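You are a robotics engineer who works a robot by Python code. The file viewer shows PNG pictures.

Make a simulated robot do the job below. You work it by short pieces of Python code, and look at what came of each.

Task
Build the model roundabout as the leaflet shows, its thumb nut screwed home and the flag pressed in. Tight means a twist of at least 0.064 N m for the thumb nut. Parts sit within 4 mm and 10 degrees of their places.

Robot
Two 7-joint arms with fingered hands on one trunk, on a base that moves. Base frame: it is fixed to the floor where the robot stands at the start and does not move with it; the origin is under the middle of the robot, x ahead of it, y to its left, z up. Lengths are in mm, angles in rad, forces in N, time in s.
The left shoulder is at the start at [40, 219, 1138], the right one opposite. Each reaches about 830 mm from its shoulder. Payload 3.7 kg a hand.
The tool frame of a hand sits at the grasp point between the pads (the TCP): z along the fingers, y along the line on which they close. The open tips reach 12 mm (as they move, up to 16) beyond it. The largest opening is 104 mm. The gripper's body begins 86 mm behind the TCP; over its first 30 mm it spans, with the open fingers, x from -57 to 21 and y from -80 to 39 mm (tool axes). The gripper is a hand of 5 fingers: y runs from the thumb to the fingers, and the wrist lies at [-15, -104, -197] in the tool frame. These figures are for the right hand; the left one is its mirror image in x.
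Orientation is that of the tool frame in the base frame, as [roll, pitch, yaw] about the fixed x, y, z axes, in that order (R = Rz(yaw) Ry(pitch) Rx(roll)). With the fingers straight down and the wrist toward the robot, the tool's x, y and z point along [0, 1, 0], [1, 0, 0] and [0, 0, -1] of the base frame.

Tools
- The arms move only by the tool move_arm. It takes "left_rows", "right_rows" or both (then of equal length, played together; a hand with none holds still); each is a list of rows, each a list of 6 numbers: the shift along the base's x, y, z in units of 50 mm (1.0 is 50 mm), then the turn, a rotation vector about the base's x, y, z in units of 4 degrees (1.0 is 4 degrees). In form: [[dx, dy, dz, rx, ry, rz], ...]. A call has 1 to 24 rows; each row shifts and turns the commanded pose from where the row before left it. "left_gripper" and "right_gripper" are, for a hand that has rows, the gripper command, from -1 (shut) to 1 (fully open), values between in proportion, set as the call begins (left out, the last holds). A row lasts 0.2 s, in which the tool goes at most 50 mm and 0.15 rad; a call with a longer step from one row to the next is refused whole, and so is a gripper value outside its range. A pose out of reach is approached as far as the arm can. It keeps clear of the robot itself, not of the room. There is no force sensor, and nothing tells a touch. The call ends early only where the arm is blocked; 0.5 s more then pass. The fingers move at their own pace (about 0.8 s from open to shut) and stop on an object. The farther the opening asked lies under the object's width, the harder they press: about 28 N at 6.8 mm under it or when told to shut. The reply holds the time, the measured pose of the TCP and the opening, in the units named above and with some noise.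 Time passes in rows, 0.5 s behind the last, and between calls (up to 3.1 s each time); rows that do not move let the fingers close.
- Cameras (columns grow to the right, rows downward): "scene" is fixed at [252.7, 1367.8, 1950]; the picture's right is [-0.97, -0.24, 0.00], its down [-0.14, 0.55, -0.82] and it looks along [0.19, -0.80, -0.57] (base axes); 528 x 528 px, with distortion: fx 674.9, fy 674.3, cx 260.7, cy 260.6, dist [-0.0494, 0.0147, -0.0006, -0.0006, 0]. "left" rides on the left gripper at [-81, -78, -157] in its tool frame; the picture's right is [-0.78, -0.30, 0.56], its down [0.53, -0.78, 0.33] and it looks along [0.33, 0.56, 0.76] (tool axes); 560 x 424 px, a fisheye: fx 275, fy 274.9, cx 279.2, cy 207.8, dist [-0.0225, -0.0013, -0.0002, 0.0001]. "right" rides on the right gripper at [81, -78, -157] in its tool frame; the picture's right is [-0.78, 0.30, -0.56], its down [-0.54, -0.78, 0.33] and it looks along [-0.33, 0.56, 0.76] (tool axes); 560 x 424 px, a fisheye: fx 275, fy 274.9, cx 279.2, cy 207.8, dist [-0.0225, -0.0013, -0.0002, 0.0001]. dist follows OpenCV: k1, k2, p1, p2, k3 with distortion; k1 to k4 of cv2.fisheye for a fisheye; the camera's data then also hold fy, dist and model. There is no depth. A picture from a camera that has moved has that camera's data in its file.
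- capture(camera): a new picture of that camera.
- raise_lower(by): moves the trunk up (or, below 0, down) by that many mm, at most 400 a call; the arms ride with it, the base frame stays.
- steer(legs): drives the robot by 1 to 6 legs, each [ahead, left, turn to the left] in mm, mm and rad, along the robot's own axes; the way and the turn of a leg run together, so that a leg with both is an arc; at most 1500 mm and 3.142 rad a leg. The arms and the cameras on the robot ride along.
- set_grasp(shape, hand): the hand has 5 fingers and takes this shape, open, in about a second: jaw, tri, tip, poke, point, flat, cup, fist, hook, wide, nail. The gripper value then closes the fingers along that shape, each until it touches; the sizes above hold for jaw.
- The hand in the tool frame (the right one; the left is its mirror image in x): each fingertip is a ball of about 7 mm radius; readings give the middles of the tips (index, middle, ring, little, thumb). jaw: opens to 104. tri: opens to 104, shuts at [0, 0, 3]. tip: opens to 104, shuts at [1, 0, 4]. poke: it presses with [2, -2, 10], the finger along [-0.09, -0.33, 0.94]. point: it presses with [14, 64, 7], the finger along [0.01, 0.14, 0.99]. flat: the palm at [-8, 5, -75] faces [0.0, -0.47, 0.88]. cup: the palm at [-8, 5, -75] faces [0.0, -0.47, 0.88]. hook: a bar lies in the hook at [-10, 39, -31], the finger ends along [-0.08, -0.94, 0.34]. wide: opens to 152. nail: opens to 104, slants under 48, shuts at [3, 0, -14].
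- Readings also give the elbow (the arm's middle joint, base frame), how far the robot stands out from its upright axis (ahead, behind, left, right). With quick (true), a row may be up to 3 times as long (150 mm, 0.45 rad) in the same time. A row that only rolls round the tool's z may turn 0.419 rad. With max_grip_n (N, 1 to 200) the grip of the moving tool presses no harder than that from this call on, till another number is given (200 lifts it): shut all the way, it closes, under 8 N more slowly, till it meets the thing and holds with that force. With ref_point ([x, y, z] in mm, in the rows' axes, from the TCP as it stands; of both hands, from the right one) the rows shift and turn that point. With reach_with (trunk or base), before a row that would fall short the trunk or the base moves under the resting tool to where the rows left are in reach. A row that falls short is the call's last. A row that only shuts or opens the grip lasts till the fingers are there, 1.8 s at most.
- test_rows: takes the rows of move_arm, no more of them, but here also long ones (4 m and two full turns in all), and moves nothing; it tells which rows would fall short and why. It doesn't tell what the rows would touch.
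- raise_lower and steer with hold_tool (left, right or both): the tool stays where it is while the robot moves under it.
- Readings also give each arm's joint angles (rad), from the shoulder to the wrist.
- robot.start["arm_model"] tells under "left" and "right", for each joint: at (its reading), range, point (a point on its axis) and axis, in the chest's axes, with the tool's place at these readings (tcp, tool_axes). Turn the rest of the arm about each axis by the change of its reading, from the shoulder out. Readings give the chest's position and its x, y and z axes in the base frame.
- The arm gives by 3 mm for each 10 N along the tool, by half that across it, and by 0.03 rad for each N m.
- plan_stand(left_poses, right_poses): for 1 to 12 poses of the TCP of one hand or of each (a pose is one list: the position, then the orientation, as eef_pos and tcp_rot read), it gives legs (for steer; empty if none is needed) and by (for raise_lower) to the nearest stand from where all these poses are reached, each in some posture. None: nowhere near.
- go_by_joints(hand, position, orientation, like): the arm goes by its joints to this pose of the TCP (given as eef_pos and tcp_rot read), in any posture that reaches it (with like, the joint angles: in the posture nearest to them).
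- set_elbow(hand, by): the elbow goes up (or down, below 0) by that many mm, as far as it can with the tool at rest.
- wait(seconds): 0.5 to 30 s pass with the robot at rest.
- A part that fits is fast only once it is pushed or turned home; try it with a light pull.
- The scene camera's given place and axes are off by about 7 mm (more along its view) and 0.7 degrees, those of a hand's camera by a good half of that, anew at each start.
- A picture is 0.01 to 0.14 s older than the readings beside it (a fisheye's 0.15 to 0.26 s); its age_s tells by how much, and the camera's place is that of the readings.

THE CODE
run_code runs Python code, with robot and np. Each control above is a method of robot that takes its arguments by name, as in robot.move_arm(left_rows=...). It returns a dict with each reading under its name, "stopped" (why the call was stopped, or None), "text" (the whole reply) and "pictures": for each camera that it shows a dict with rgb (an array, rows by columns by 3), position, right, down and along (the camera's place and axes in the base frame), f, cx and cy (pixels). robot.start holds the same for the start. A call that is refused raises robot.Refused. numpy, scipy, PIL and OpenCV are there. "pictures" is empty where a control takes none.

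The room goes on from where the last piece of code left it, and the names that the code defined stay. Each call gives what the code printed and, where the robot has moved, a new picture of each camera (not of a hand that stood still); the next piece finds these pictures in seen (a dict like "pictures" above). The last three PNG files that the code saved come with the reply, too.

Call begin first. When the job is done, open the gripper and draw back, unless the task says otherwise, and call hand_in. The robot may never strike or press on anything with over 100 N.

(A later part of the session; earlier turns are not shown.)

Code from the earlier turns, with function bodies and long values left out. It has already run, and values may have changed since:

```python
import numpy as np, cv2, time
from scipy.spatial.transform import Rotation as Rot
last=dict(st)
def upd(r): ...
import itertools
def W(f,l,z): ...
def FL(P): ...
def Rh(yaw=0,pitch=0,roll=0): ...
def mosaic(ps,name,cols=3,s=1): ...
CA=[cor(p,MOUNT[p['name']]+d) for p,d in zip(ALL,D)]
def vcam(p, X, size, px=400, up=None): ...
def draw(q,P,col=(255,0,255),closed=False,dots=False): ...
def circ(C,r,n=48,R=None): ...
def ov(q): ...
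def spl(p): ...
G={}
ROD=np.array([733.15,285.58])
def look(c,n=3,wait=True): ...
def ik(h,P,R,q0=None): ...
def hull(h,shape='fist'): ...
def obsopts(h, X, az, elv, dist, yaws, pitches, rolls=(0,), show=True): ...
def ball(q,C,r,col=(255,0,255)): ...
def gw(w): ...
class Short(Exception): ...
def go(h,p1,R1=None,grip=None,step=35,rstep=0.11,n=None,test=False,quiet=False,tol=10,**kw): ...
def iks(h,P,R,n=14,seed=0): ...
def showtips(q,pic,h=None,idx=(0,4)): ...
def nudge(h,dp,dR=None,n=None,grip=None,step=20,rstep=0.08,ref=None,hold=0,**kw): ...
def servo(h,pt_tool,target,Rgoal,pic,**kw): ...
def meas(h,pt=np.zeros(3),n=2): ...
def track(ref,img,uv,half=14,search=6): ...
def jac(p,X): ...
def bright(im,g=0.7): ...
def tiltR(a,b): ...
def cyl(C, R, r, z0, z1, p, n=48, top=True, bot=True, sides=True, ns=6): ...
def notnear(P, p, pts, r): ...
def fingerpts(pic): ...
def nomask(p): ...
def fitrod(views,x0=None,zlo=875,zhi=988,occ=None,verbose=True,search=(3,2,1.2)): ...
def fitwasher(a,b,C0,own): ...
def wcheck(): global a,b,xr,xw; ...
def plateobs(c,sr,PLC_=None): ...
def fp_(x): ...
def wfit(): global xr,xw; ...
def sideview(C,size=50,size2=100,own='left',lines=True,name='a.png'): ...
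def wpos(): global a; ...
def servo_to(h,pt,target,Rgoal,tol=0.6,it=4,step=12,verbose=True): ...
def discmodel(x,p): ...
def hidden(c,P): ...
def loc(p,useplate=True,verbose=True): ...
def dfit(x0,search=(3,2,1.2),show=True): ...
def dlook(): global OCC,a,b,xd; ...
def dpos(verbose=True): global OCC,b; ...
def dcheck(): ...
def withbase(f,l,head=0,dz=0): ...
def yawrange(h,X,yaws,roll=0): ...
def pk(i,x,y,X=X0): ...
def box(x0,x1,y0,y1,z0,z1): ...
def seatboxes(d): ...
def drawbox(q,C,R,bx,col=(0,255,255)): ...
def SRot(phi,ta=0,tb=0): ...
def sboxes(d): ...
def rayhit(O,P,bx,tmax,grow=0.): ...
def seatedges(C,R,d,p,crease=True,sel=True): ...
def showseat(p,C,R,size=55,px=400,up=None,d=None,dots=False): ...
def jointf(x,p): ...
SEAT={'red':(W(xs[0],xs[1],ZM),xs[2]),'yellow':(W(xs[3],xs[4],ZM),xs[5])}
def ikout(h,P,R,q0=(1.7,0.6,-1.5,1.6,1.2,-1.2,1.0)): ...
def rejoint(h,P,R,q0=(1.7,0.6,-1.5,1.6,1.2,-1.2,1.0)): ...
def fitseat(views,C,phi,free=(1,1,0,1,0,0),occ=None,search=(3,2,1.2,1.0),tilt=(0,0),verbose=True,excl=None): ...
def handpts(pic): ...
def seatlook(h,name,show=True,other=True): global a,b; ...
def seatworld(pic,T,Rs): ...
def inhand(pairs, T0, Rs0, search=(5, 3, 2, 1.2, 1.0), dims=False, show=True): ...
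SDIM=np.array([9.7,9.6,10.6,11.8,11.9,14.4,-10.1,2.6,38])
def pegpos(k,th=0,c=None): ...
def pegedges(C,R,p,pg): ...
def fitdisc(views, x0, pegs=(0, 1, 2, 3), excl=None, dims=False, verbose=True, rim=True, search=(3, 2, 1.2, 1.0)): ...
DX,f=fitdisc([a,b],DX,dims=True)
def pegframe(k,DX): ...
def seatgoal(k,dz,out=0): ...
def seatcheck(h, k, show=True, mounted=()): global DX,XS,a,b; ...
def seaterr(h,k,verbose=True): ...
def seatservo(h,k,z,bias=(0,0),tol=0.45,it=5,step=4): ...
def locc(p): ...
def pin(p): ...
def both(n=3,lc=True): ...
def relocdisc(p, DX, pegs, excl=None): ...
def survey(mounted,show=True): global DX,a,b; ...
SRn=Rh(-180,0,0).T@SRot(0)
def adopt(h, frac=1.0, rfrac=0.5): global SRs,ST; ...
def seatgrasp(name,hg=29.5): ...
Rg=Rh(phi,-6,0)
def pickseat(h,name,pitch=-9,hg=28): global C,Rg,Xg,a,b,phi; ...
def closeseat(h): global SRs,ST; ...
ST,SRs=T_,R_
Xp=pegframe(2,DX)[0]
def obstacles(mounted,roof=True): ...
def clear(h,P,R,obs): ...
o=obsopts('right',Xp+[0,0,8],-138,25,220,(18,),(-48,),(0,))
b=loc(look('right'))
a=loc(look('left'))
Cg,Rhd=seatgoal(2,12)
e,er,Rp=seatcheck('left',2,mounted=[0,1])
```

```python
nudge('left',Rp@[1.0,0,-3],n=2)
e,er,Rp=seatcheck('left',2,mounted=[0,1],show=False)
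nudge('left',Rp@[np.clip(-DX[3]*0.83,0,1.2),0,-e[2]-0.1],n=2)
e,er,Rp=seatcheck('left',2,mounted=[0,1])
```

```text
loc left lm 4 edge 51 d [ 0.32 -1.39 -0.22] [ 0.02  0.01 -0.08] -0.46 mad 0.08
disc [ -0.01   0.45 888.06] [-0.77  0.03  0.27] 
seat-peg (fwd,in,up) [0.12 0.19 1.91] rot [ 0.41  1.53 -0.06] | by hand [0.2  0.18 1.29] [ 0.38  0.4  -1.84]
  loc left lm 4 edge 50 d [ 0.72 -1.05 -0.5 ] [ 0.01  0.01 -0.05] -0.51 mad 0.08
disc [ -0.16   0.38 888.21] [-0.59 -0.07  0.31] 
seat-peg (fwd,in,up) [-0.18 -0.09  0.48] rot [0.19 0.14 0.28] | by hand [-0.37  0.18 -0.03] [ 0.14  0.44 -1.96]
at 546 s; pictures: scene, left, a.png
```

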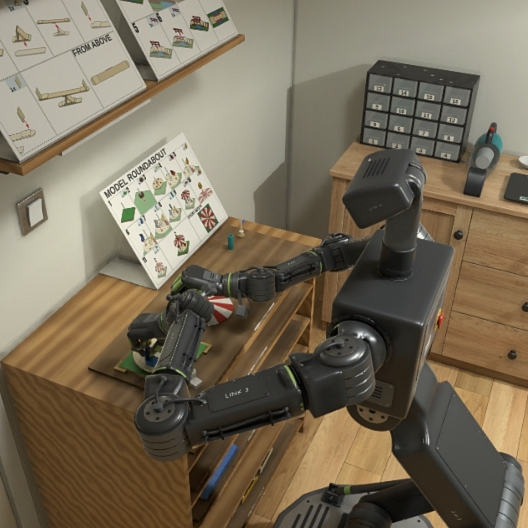

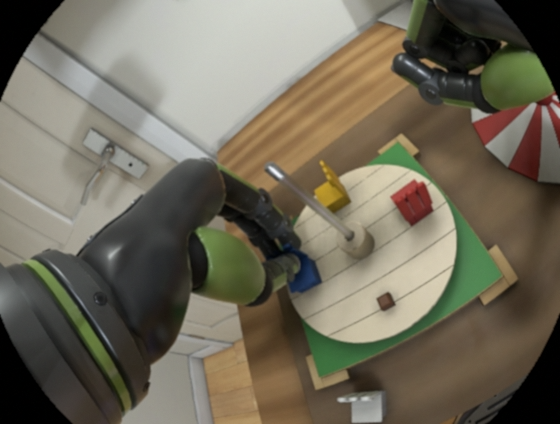

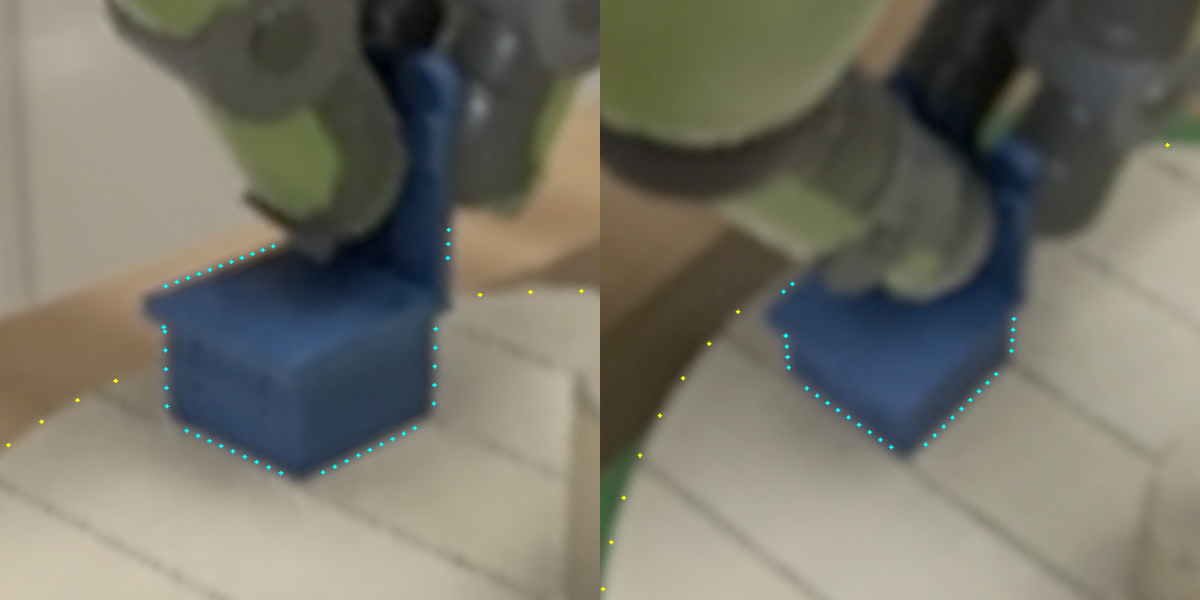

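```python
nudge('left',[0,0,-1.1],n=1)
def releaseseat(h,Rp):
    nudge(h,[0,0,1.2],n=1)
    nudge(h,[0,0,0.5],n=2,grip=gw(8))
    nudge(h,[0,0,2.0],n=2,grip=gw(14))
    nudge(h,-Rp[:,1]*3+[0,0,28],n=4)
releaseseat('left',Rp)
nudge('left',W(-10,40,100),n=5)
survey([0,1,2])
```

```text
loc left lm 13 edge 69 d [-0.48 -0.6  -0.09] [-0.02  0.02 -0.02] -0.46 mad 0.05
disc [ -0.46   0.01 888.54] [ 0.28 -0.16  0.07]
 seat 0 [-0.53  0.06  0.18] yaw -0.2
 seat 1 [-0.21  0.    0.16] yaw -3.8
 seat 2 [-0.73 -0.09 -0.09] yaw -2.9
at 551 s; pictures: scene, left, a.png
```

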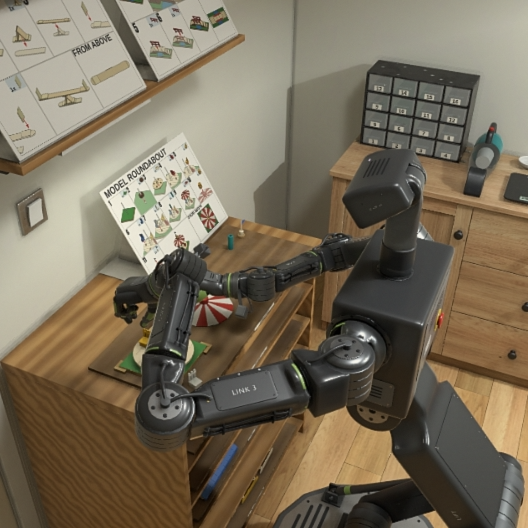

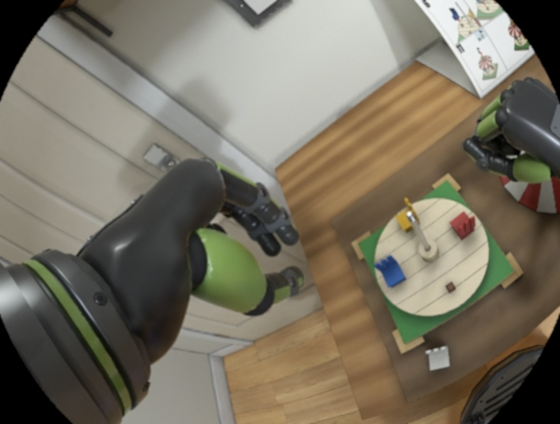

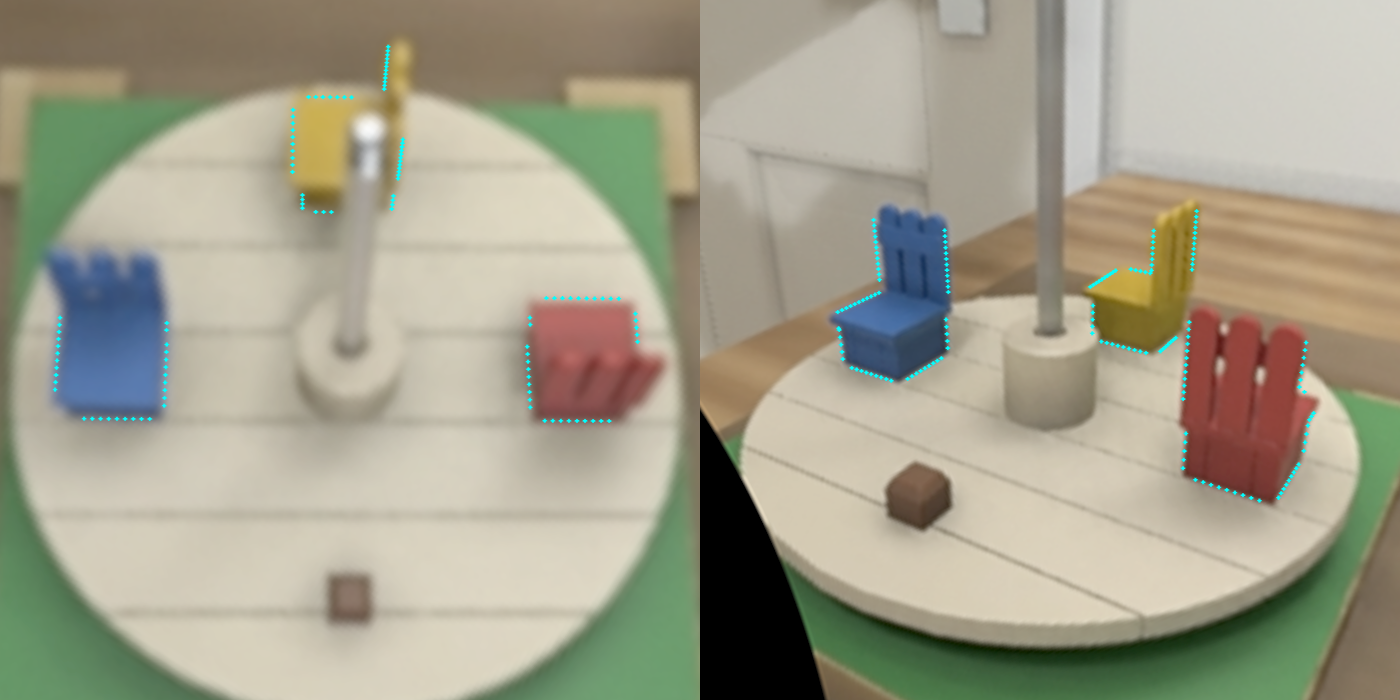

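```python
go('right',W(700,270,1040),Rh(20,-40,0),step=20)
go('right',W(680,200,1070),Rh(30,-25,0)); print(last['right_joint angles'],FL(last['right_elbow']))
go('left',W(640,490,1080),Rh(-10,-9,0))
upd(robot.steer(legs=[[-60,0,0]])); print(FL(last['chest position']))
a,b=both()
vw=[CA[i] for i in (17,19,20)]+[a,b]
xw_=fitseat(vw,*SEAT['white'],search=(3,2,1.2)); print(FL(xw_[:3]),xw_[3]); SEAT['white']=(xw_[:3],xw_[3])
pickseat('left','white')
```

```text
right at [ 701.3  268.7 1040.3] err [ 1.  -1.6  0.3] rot err [-0.1 -0.4 -0.3] w 0.0
right at [ 681.4  199.2 1069.6] err [ 1.2 -1.  -0.4] rot err [ 0.   0.2 -0.2] w 0.0
[1.372, 0.981, -1.07, 2.077, 1.045, -0.995, 0.637] [ 385.69 -133.98 1104.6 ]
left at [ 641.1  490.5 1080.5] err [1.2 0.3 0.5] rot err [0.4 0.1 0.3] w 16.0
[  94.66  339.22 1130.2 ]
  loc left lm 27 edge 65 d [ 0.46 -1.22 -0.81] [ 0.    0.01 -0.06] -0.48 mad 0.07
  loc right lm 19 edge 62 d [ 0.78 -0.1  -1.21] [-0.01  0.   -0.04] -0.37 mad 0.07
  n [27, 24, 57, 39, 59] mad 0.245
[557.2  464.53 860.8 ] 162.57523330035167
left at [565.7 461.7 948.7] err [-0.1 -0.1 -0.1] rot err [-0.1 -0.  -0.1] w 16.8
[1.347, 0.888, -1.358, 2.217, 0.787, -1.26, 1.075] [ 346.77  791.04 1095.9 ]
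  servo err [ -2.02   1.23 -34.66] 0.07
  servo err [2.59 0.99 0.88] 0.13
  servo err [-0.95 -1.27  0.67] 0.12
  servo err [ -0.86  -1.3  -21.21] 0.09
  servo err [-0.12 -1.69 -1.68] 0.07
  servo err [-0.61 -0.01 -0.62] 0.11
  loc right lm 19 edge 42 d [-0.22  0.2  -0.65] [-0.01  0.01 -0.01] -0.34 mad 0.08
at 566 s; pictures: scene, right, left, a.png
```

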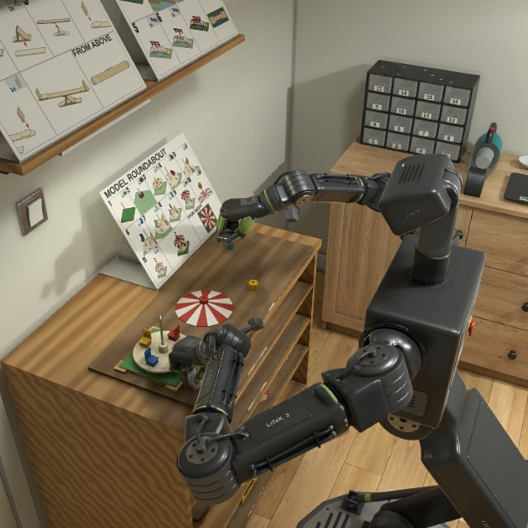

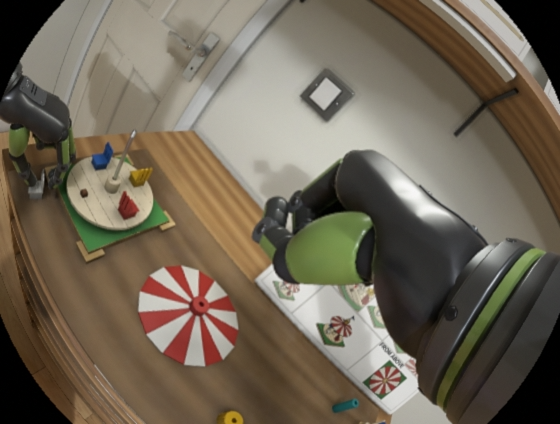

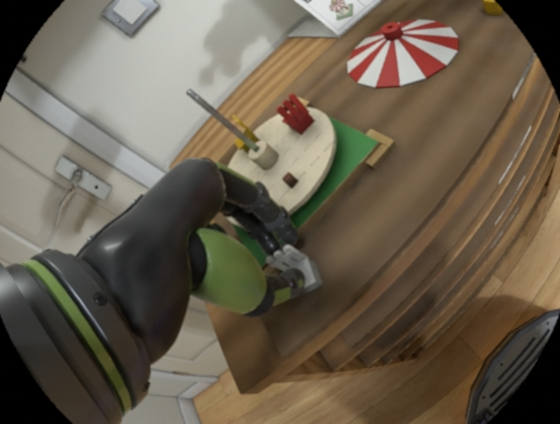

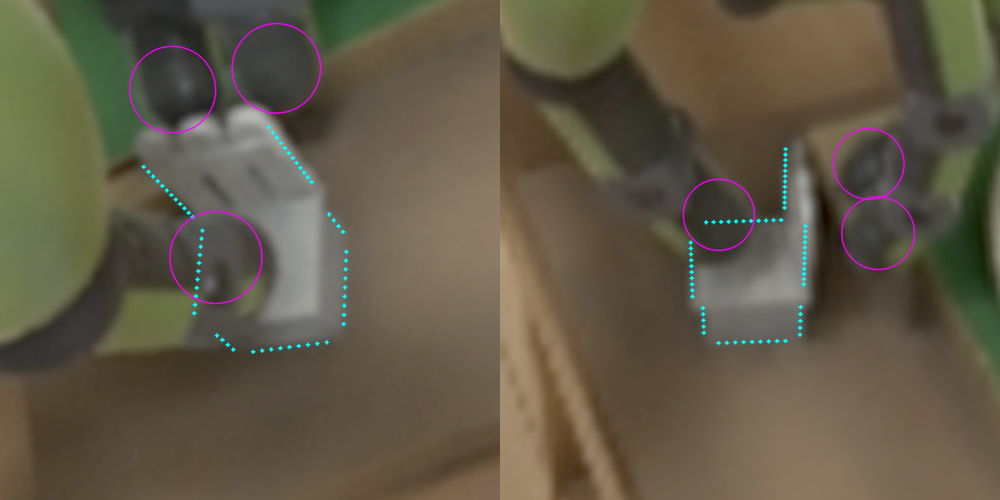

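```python
nudge('left',Rg@[0,1.0,0],n=1)
closeseat('left')
go('left',W(570,460,1110),Rh(-15,-9,0),step=25)
upd(robot.steer(legs=[[70,0,0]])); print(FL(last['chest position']))
XI=W(640,440,1080)
o=obsopts('right',XI,-108,8,175,(52,),(-45,),(5,))
go('right',o[0][3],o[0][4]); print(last['right_joint angles'],FL(last['right_elbow']))
INS=[]
for y in (-65,-10):
    go('left',XI+[0,0,30],Rh(y,-10,0),step=25)
    a,b=both(); INS.append((b,a))
T_,R_,x=inhand(INS,np.array([-1.4,-13,29]),SRn@Rot.from_rotvec(np.radians([0,-10,0])).as_matrix(),search=(4,3,2,1.5,1.2,1.0))
print(np.degrees(Rot.from_matrix(SRn.T@R_).as_rotvec()))
```

```text
7.9 [[-7.5, 9.2, 3.2], [8.5, 6.9, 3.3], [24.9, -5.3, -64.3], [37.5, -6.5, -71.2], [-0.8, -6.4, 0.9]]
  loc left lm 2 edge 24 d [ 0.67 -0.68  0.36] [ 0.02  0.   -0.02] -0.38 mad 0.09
[ -0.22 -15.08  30.36]
left at [ 569.7  455.7 1107. ] err [-1.1 -4.1 -3. ] rot err [-0.   0.2 -0.2] w 5.5
[ 167.38  338.15 1143.7 ]
(52, -45, 5) tcp [ 744.  369. 1043.] px [139. 108.] free 104 zmin 1011.0 dxy 99.0 jm 0.84 elbow [ 461.  -45. 1051.]
right at [ 745.4  366.7 1045.2] err [ 1.3 -2.1  2.4] rot err [-0.1  0.3  0.1] w 0.0
[1.244, 0.62, -1.218, 1.674, 1.307, -0.319, 0.075] [ 461.17  -50.51 1067.4 ]
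left at [ 639.9  440.6 1110.4] err [0.  0.6 0.4] rot err [-0.3  0.3  0.1] w 5.2
  loc left lm 18 edge 68 d [ 0.11 -0.17  0.16] [-0.01  0.01  0.02] -0.47 mad 0.08
  loc right lm 2 edge 45 d [-0.12  0.08 -0.33] [-0.    0.01 -0.  ] -0.43 mad 0.08
left at [ 641.1  438.9 1110.3] err [ 0.8 -1.2  0.3] rot err [ 0.3 -0.1 -0.1] w 5.2
  loc left lm 22 edge 71 d [ 0.06  0.01 -0.27] [-0.03 -0.   -0.  ] -0.49 mad 0.07
  loc right lm 3 edge 45 d [ 0.11 -0.01 -0.48] [-0.    0.01 -0.02] -0.46 mad 0.08
  n [46, 34, 27] mad 0.097
T [ -0.82 -11.87  31.62] rot [0.68 3.96 2.88] off [ 0.47 -0.24 -0.09  0.46 -0.06  0.51] dims [  9.7   9.6  10.6  11.8  11.9  14.4 -10.1   2.6   4.7]
[ 0.42 -6.04  2.93]
at 582 s; pictures: scene, right, left, a.png
```

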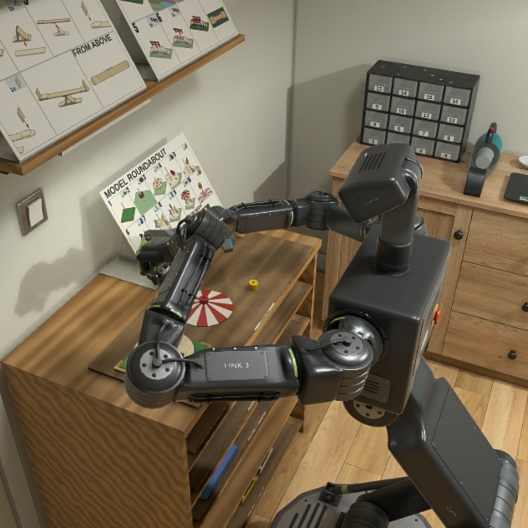

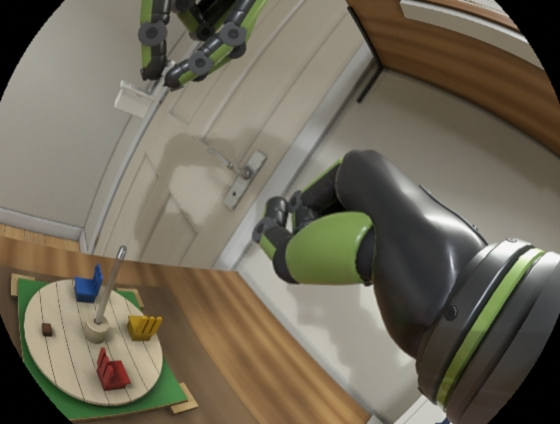

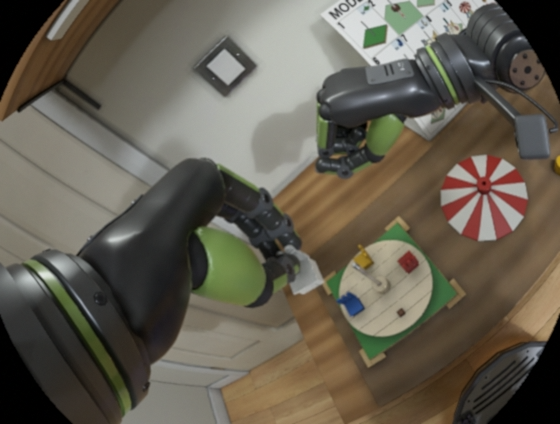

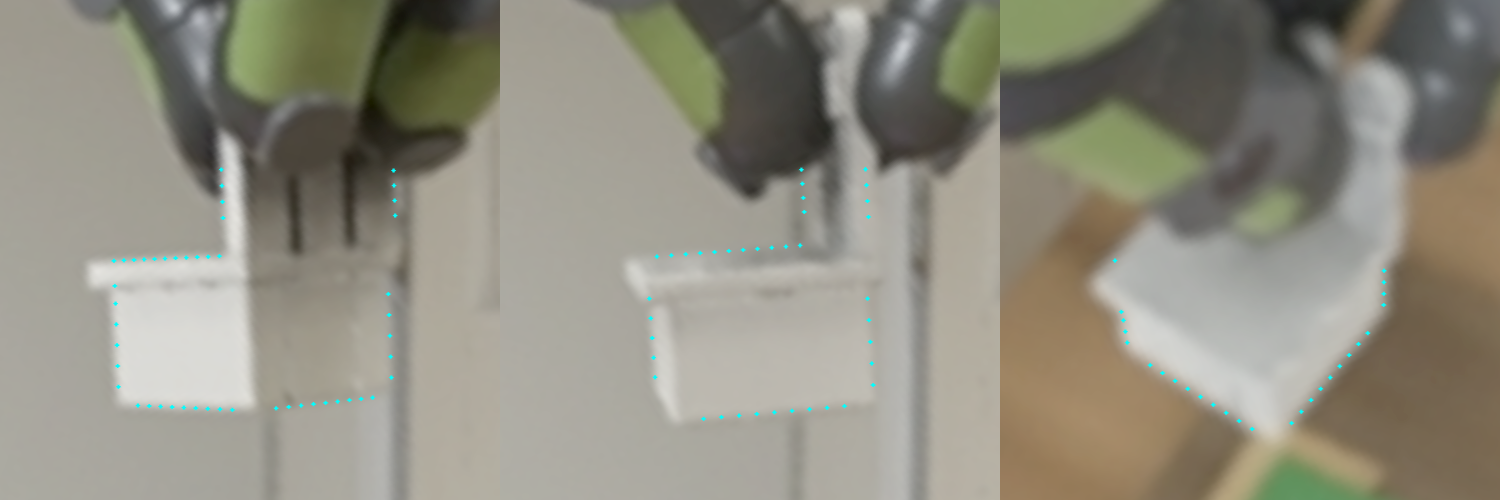

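```python
ST,SRs=T_,R_
Xp=pegframe(3,DX)[0]
Cg,Rhd=seatgoal(3,0); Pg=Cg-Rhd@ST
for z in (930,960,993): print('rod in tool',Rhd.T@(np.r_[ROD,z]-Pg))
for j in (0,2):
    Cr,Rr_=pegframe(j,DX); print('seat',j,'in tool',[ (Rhd.T@(Cr+Rr_@v-Pg)).round() for v in ([-9,10,38],[-9,-10,38],[12,10,14])])
print(ik('left',Pg,Rhd))
o=obsopts('right',Xp+[0,0,8],-122,20,220,(25,35),(-50,),(0,))
for t in o: print(clear('right',t[3],t[4],obstacles([0,1,2])))
```

```text
rod in tool [-48.34  -5.18  -9.84]
rod in tool [-48.01  -2.11 -39.68]
rod in tool [-47.65   1.26 -72.51]
seat 0 in tool [array([-41., -43., -10.]), array([-42., -63., -12.]), array([-62., -45.,  13.])]
seat 2 in tool [array([-55.,  32.,  -2.]), array([-54.,  52.,  -0.]), array([-34.,  29.,  21.])]
(array([ 1.97, -0.02, -2.22,  1.52,  1.85, -1.71,  2.82]), np.float64(0.030835479551754252), np.float64(0.18223453816225854))
(35, -50, 0) tcp [694. 275. 930.] px [ 71. 163.] free 69 zmin 897.0 dxy 133.0 jm 0.5 elbow [302. -29. 881.]
3.482077501205127
at 582 s; pictures: none, as the robot has not moved
```

```python
o=obsopts('right',Xp+[0,0,8],-122,28,225,(35,),(-48,),(0,)); print(clear('right',o[0][3],o[0][4],obstacles([0,1,2])))
go('right',W(700,130,1020),Rh(30,-42,0))
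Cg,Rhd=seatgoal(3,150,25)
go('left',W(610,440,1075),Rh(35,-7,0),step=25,rstep=0.09); print(last['left_joint angles'],FL(last['left_elbow']))
go('left',Cg-Rhd@ST,Rhd,test=True)
Cg0,_=seatgoal(3,0); go('left',Cg0-Rhd@ST,Rhd,test=True)
```

```text
(35, -48, 0) tcp [697. 281. 954.] px [ 60. 193.] free 58 zmin 923.0 dxy 130.0 jm 0.46 elbow [327. -38. 897.]
29.85397661651034
right at [ 700.8  134.3 1015.2] err [ 1.6  4.1 -4.8] rot err [ 0.2 -0.  -0. ] w 0.0
left at [ 609.5  439.8 1073.2] err [-0.5 -0.1 -1.8] rot err [ 0.1 -0.3  0.1] w 4.8
[2.082, 0.429, -1.7, 2.014, 1.368, -1.871, 2.079] [ 465.69  672.19 1281.1 ]
every row is in reach
left fingertips at the last pose, as now bent (base frame): [[675.0, 314.0, 1070.0], [658.0, 317.0, 1070.0], [638.0, 304.0, 1137.0], [626.0, 304.0, 1142.0], [663.0, 303.0, 1071.0]]
every row is in reach
left fingertips at the last pose, as now bent (base frame): [[699.0, 310.0, 920.0], [682.0, 313.0, 920.0], [662.0, 299.0, 986.0], [650.0, 300.0, 991.0], [688.0, 298.0, 920.0]]
at 587 s; pictures: scene, right, left
```

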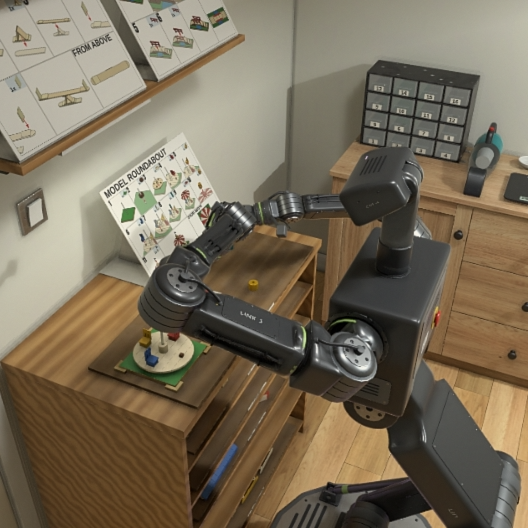

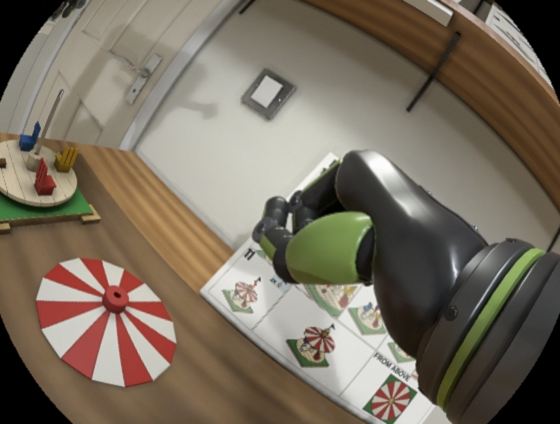

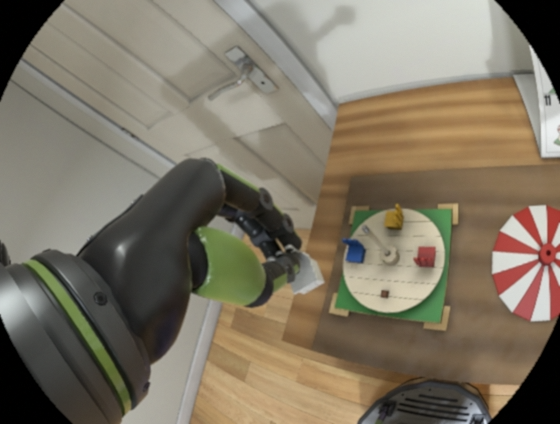

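```python
Cg,Rhd=seatgoal(3,130,25)
go('left',Cg-Rhd@ST,Rhd,step=25,rstep=0.09); print(last['left_joint angles'],FL(last['left_elbow']))
go('right',W(697,250,985),Rh(35,-48,0),step=25)
go('right',o[0][3],o[0][4],step=20); print(last['right_joint angles'],FL(last['right_elbow']))
b=loc(look('right')); pin(b)
Cg,Rhd=seatgoal(3,55,8)
go('left',Cg-Rhd@ST,Rhd,step=15); print(last['left_joint angles'],FL(last['left_elbow']))
a=loc(look('left')); Cg,Rhd=seatgoal(3,19); servo('left',ST,Cg,Rhd,a,step=8)
e,er,Rp=seatcheck('left',3,mounted=[0,1,2])
```

```text
left at [ 592.9  428.8 1053.5] err [0.4 1.4 2.2] rot err [-0.2  0.3 -0.2] w 4.3
[2.276, 0.058, -2.114, 1.588, 2.033, -1.871, 2.705] [ 454.37  561.75 1339.6 ]
right at [697.1 247.4 988.6] err [-0.4 -2.6  3.6] rot err [-0.2  0.  -0.2] w 0.0
right at [694.5 281.  952.2] err [-2.4  0.3 -1.8] rot err [-0.1 -0.   0. ] w 0.0
[0.557, 0.705, -0.782, 2.07, 0.175, -0.518, 0.709] [346.59 -76.34 931.3 ]
  loc right lm 5 edge 57 d [ 0.09  0.87 -0.05] [ 0.05  0.01 -0.03] -0.44 mad 0.08
left at [610.8 425.8 974.3] err [ 0.7 -1.8 -2. ] rot err [-0.2 -0.3  0.3] w 4.3
[2.128, 0.0, -2.199, 1.562, 1.951, -1.747, 2.777] [ 481.12  541.85 1296.6 ]
  loc left lm 3 edge 60 d [ 0.1   0.09 -0.77] [-0.01 -0.   -0.01] -0.41 mad 0.06
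  move [  7.85   0.98 -33.93] [ 0.21  0.25 -0.35]
  loc left lm 4 edge 53 d [-0.35 -0.29  0.02] [-0.01  0.01 -0.02] -0.37 mad 0.06
disc [ -0.38   0.04 887.77] [0.38 0.16 0.14] 
seat-peg (fwd,in,up) [ 0.65 -1.77 20.87] rot [-3.09 -1.12  2.08] | by hand [-0.07 -0.93 20.13] [ 0.22 -0.37 -0.25]
at 597 s; pictures: scene, right, left, a.png
```

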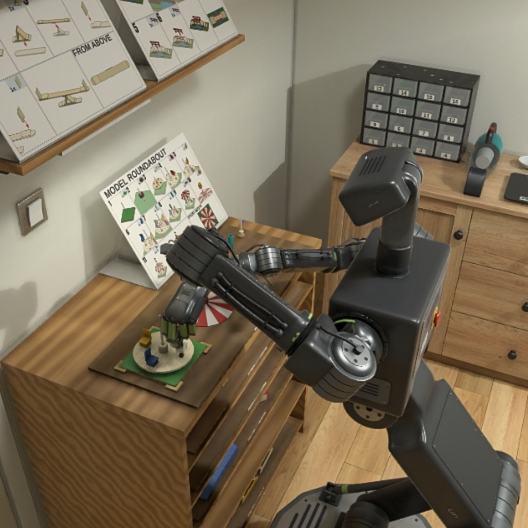

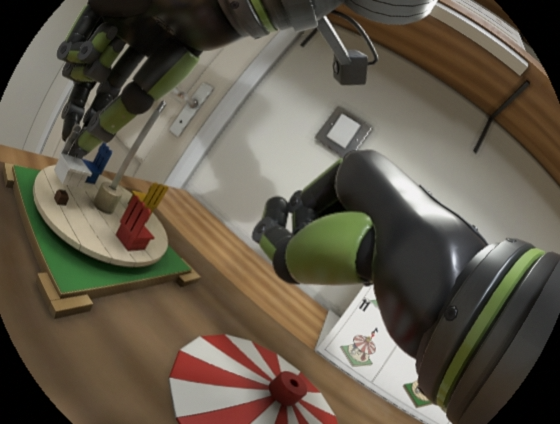

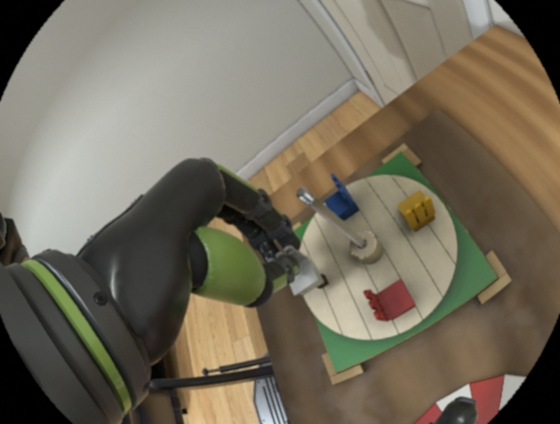

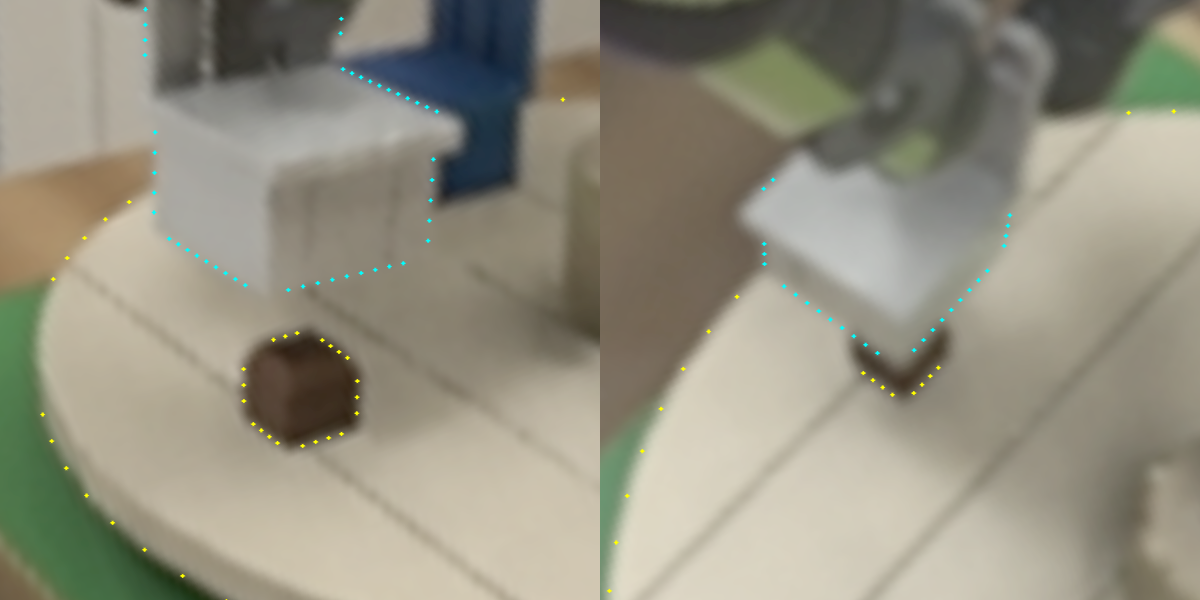

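```python
adopt('left',0.6,0.4)
Cg,Rhd=seatgoal(3,12); servo('left',ST,Cg,Rhd,a,step=4)
seatservo('left',3,11,it=4)
e,er,Rp=seatcheck('left',3,mounted=[0,1,2])
```

```text
move [ 0.86 -0.12 -8.47] [ 0.46 -1.21 -0.69]
  seat-peg [-0.98 -0.55 11.74] [-0.25 -0.06  0.18]
  seat-peg [-0.66  0.05 10.98] [-0.29 -0.05  0.23]
  seat-peg [ 0.72  0.19 11.03] [-0.26 -0.15  0.21]
  seat-peg [-0.11  0.32 11.01] [-0.23 -0.14  0.2 ]
  loc left lm 4 edge 51 d [ 0.24 -0.27 -0.06] [-0.01 -0.   -0.01] -0.37 mad 0.06
disc [ -0.38   0.2  887.75] [0.78 0.2  0.07] 
seat-peg (fwd,in,up) [-0.65  0.18 11.24] rot [-2.42  3.97  2.26] | by hand [-0.34  0.42 11.11] [-0.3  -0.18 -0.21]
at 602 s; pictures: scene, left, a.png
```

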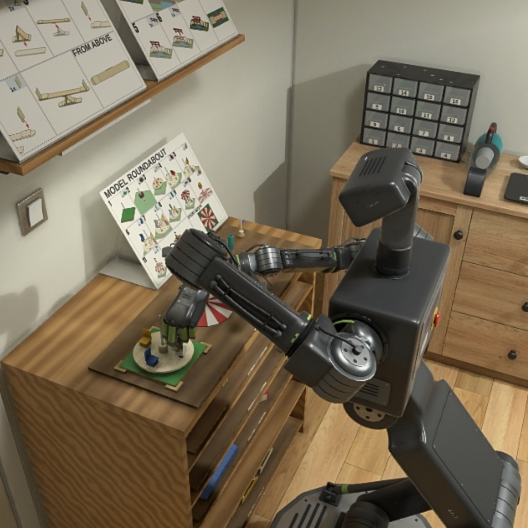

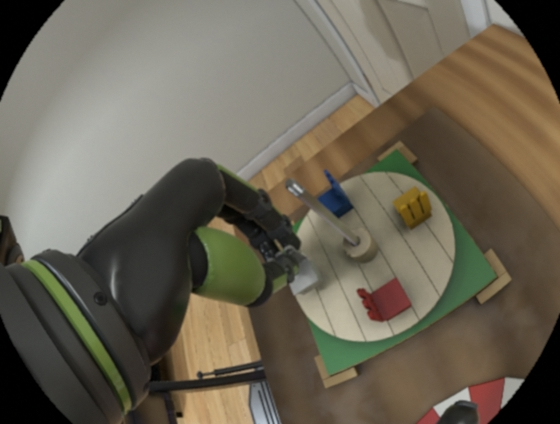

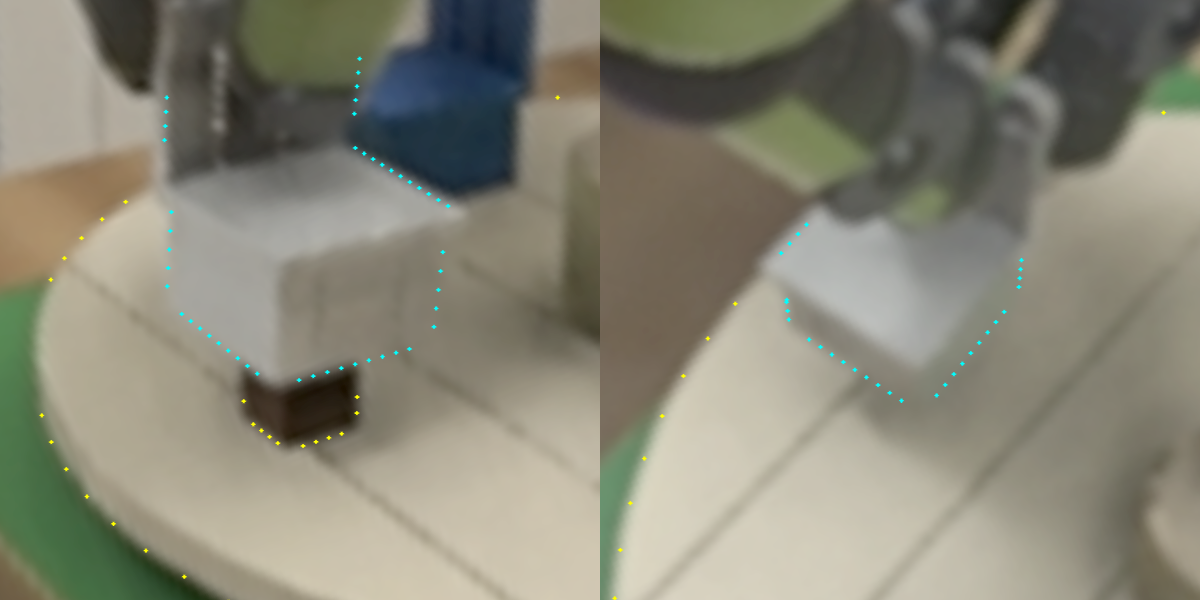

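```python
nudge('left',Rp@[0.4,-0.2,-1.5],n=1)
nudge('left',Rp@[0,0,-4.5],n=3)
e,er,Rp=seatcheck('left',3,mounted=[0,1,2])
```

```text
loc left lm 4 edge 52 d [ 0.54  0.02 -0.14] [-0.01 -0.01 -0.01] -0.38 mad 0.06
disc [ -0.29   0.17 887.72] [0.12 0.21 0.04] 
seat-peg (fwd,in,up) [0.35 0.29 5.82] rot [-1.45  2.95  2.43] | by hand [0.61 0.43 5.84] [-0.46 -0.13  0.46]
at 604 s; pictures: scene, left, a.png
```

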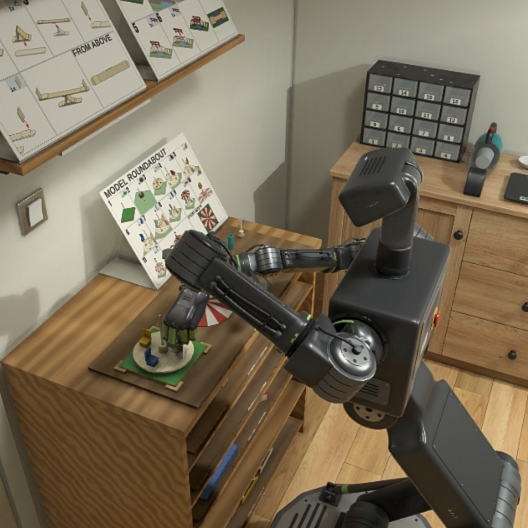

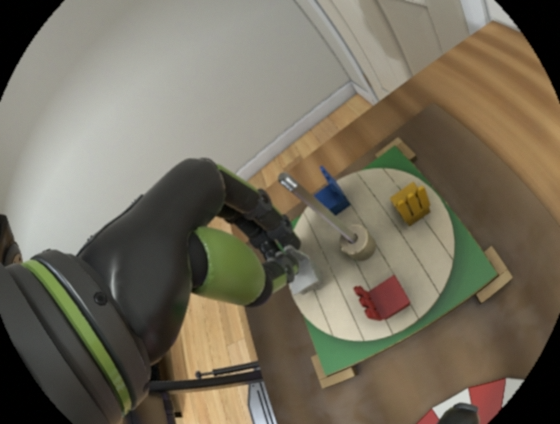

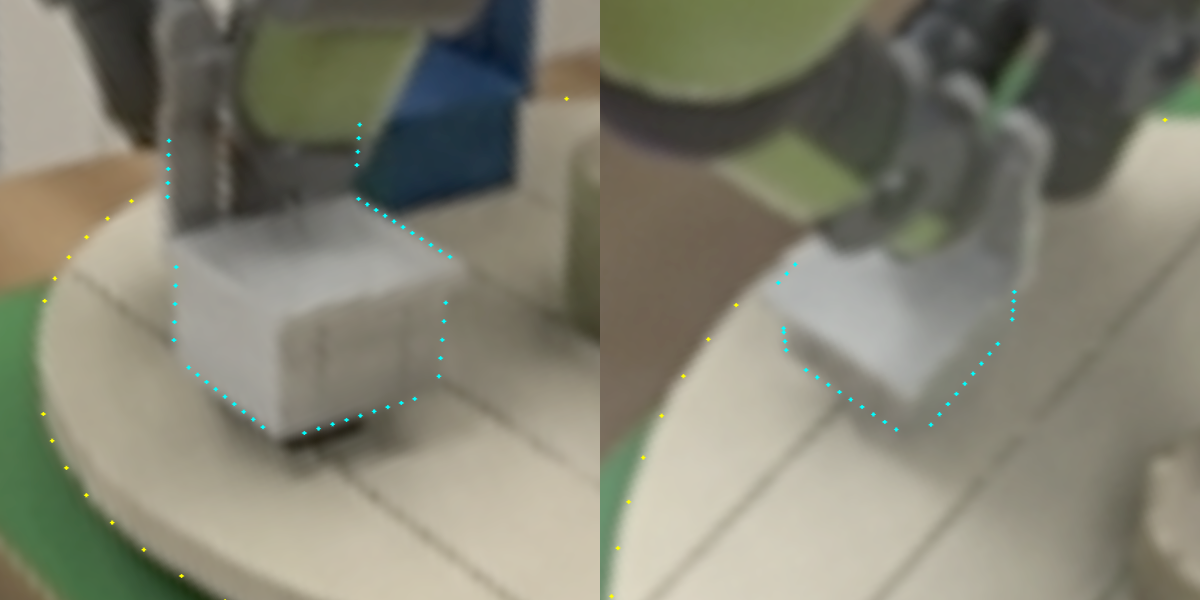

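```python
nudge('left',Rp@[-0.4,-0.2,-3],n=2)
e,er,Rp=seatcheck('left',3,mounted=[0,1,2],show=False)
nudge('left',Rp@[0,0,-e[2]-0.5],n=2)
e,er,Rp=seatcheck('left',3,mounted=[0,1,2])
```

```text
loc left lm 4 edge 50 d [ 0.42 -0.9  -0.05] [-0.03 -0.01  0.  ] -0.36 mad 0.05
disc [ -0.37   0.05 887.89] [ 3.25  0.38 -0.02] 
seat-peg (fwd,in,up) [-1.8  -0.26  2.04] rot [-1.15 -0.86 -2.11] | by hand [-1.98 -0.79  2.16] [-0.49 -0.27 -2.68]
  loc left lm 4 edge 51 d [-0.52 -0.37 -0.36] [-0.02  0.01 -0.01] -0.38 mad 0.07
disc [ -0.62   0.04 887.96] [-0.59  0.38 -0.11] 
seat-peg (fwd,in,up) [ 0.7  -0.1   0.26] rot [ 0.76 -0.02  0.97] | by hand [ 0.92 -1.08  0.2 ] [-0.53 -0.31  1.19]
at 606 s; pictures: scene, left, a.png
```

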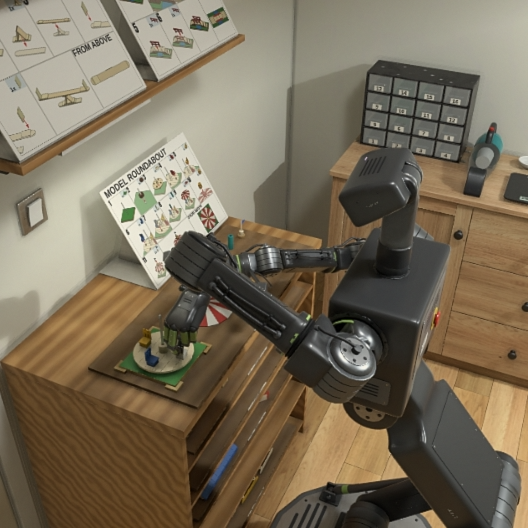

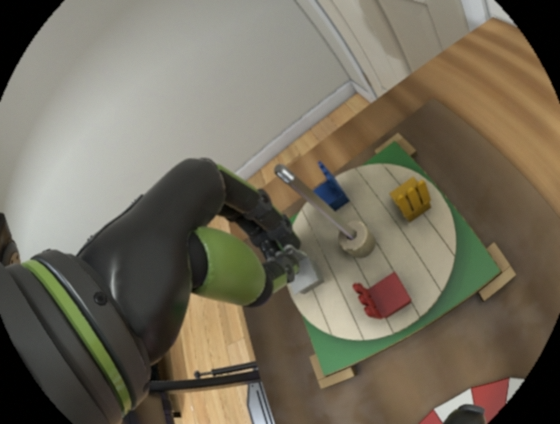

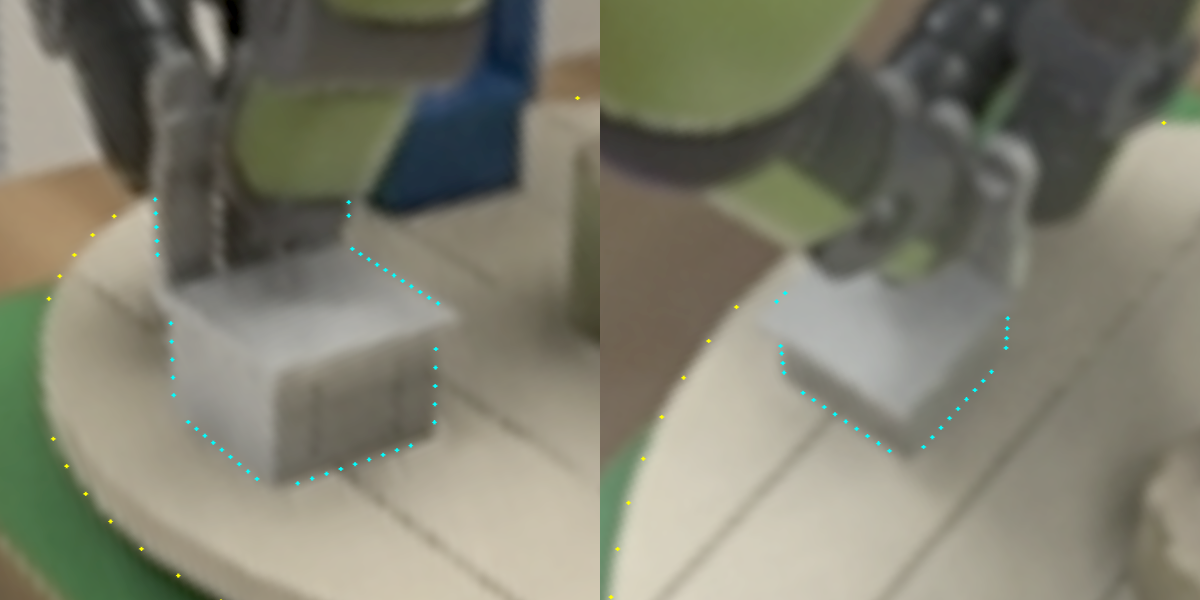

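```python
nudge('left',[0,0,-0.8],n=1)
releaseseat('left',Rp)
nudge('left',W(-15,0,110),n=5)
def survey4(views,extra=None,show=True):
    # fit each seat on its own; derive the disc's turn from their places
    global DX
    fr=[pegframe(j,DX) for j in range(4)]; out=[]
    def exs(P,p,lst):
        s=np.zeros(len(P),bool)
        for Cc,Rc in lst:
            O=Rc.T@(p['position']-Cc)
            for bx in sboxes(SDIM): s|=rayhit(O,(P-Cc)@Rc,bx,1.0,1.5)
        return s
    qs=[vcam(p,DX[:3]+[0,0,15],150,1400//len(views)) for p in views]
    for q in qs: q['rgb']=bright(q['rgb'])
    for j in range(4):
        C_,Rs=fr[j]; rest=[fr[i] for i in range(4) if i!=j]
        ex=lambda P,p: exs(P,p,rest)|~notnear(P,p,[np.r_[ROD,z] for z in range(893,995,4)],4.5)|(extra(P,p) if extra else False)
        x=fitseat(views,C_,DX[3]+90*j,free=(1,1,1,1,0,0),excl=ex,verbose=False,search=(3,2,1.2,1))
        Cn,Rn_=pegframe(j,np.r_[ROD,888.0,0,0,0,47.6]); e=Rn_.T@(x[:3]-Cn); out.append(e)
        print(' seat',j,'vs ideal (fwd,in,up)',e,'yaw',(x[3]-90*j).round(1))
        for q,p in zip(qs,views):
            P,T,s=seatedges(x[:3],SRot(x[3]),SDIM,p); draw(q,P[s&~ex(P,p)],(0,255,255),dots=True)
    DX[3]=np.degrees(np.mean([e[0]+0.4 for e in out])/47.6); print('theta',DX[3].round(2))
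    if show: mosaic([ov(q) for q in qs],'a.png',len(qs))
a,b=both(); DX[3:6]=[0.5,0,0]
survey4([a,b])
```

```text
loc left lm 5 edge 64 d [-0.19 -0.78 -0.93] [-0.04  0.01  0.01] -0.41 mad 0.07
 seat 0 vs ideal (fwd,in,up) [-0.15 -0.06  0.1 ] yaw 0.9
 seat 1 vs ideal (fwd,in,up) [ 1.02  0.3  -0.08] yaw -1.9
 seat 2 vs ideal (fwd,in,up) [1.2  0.08 0.15] yaw -1.2
 seat 3 vs ideal (fwd,in,up) [ 1.   -1.62  0.28] yaw 2.0
theta 1.41
at 612 s; pictures: scene, left, a.png
```

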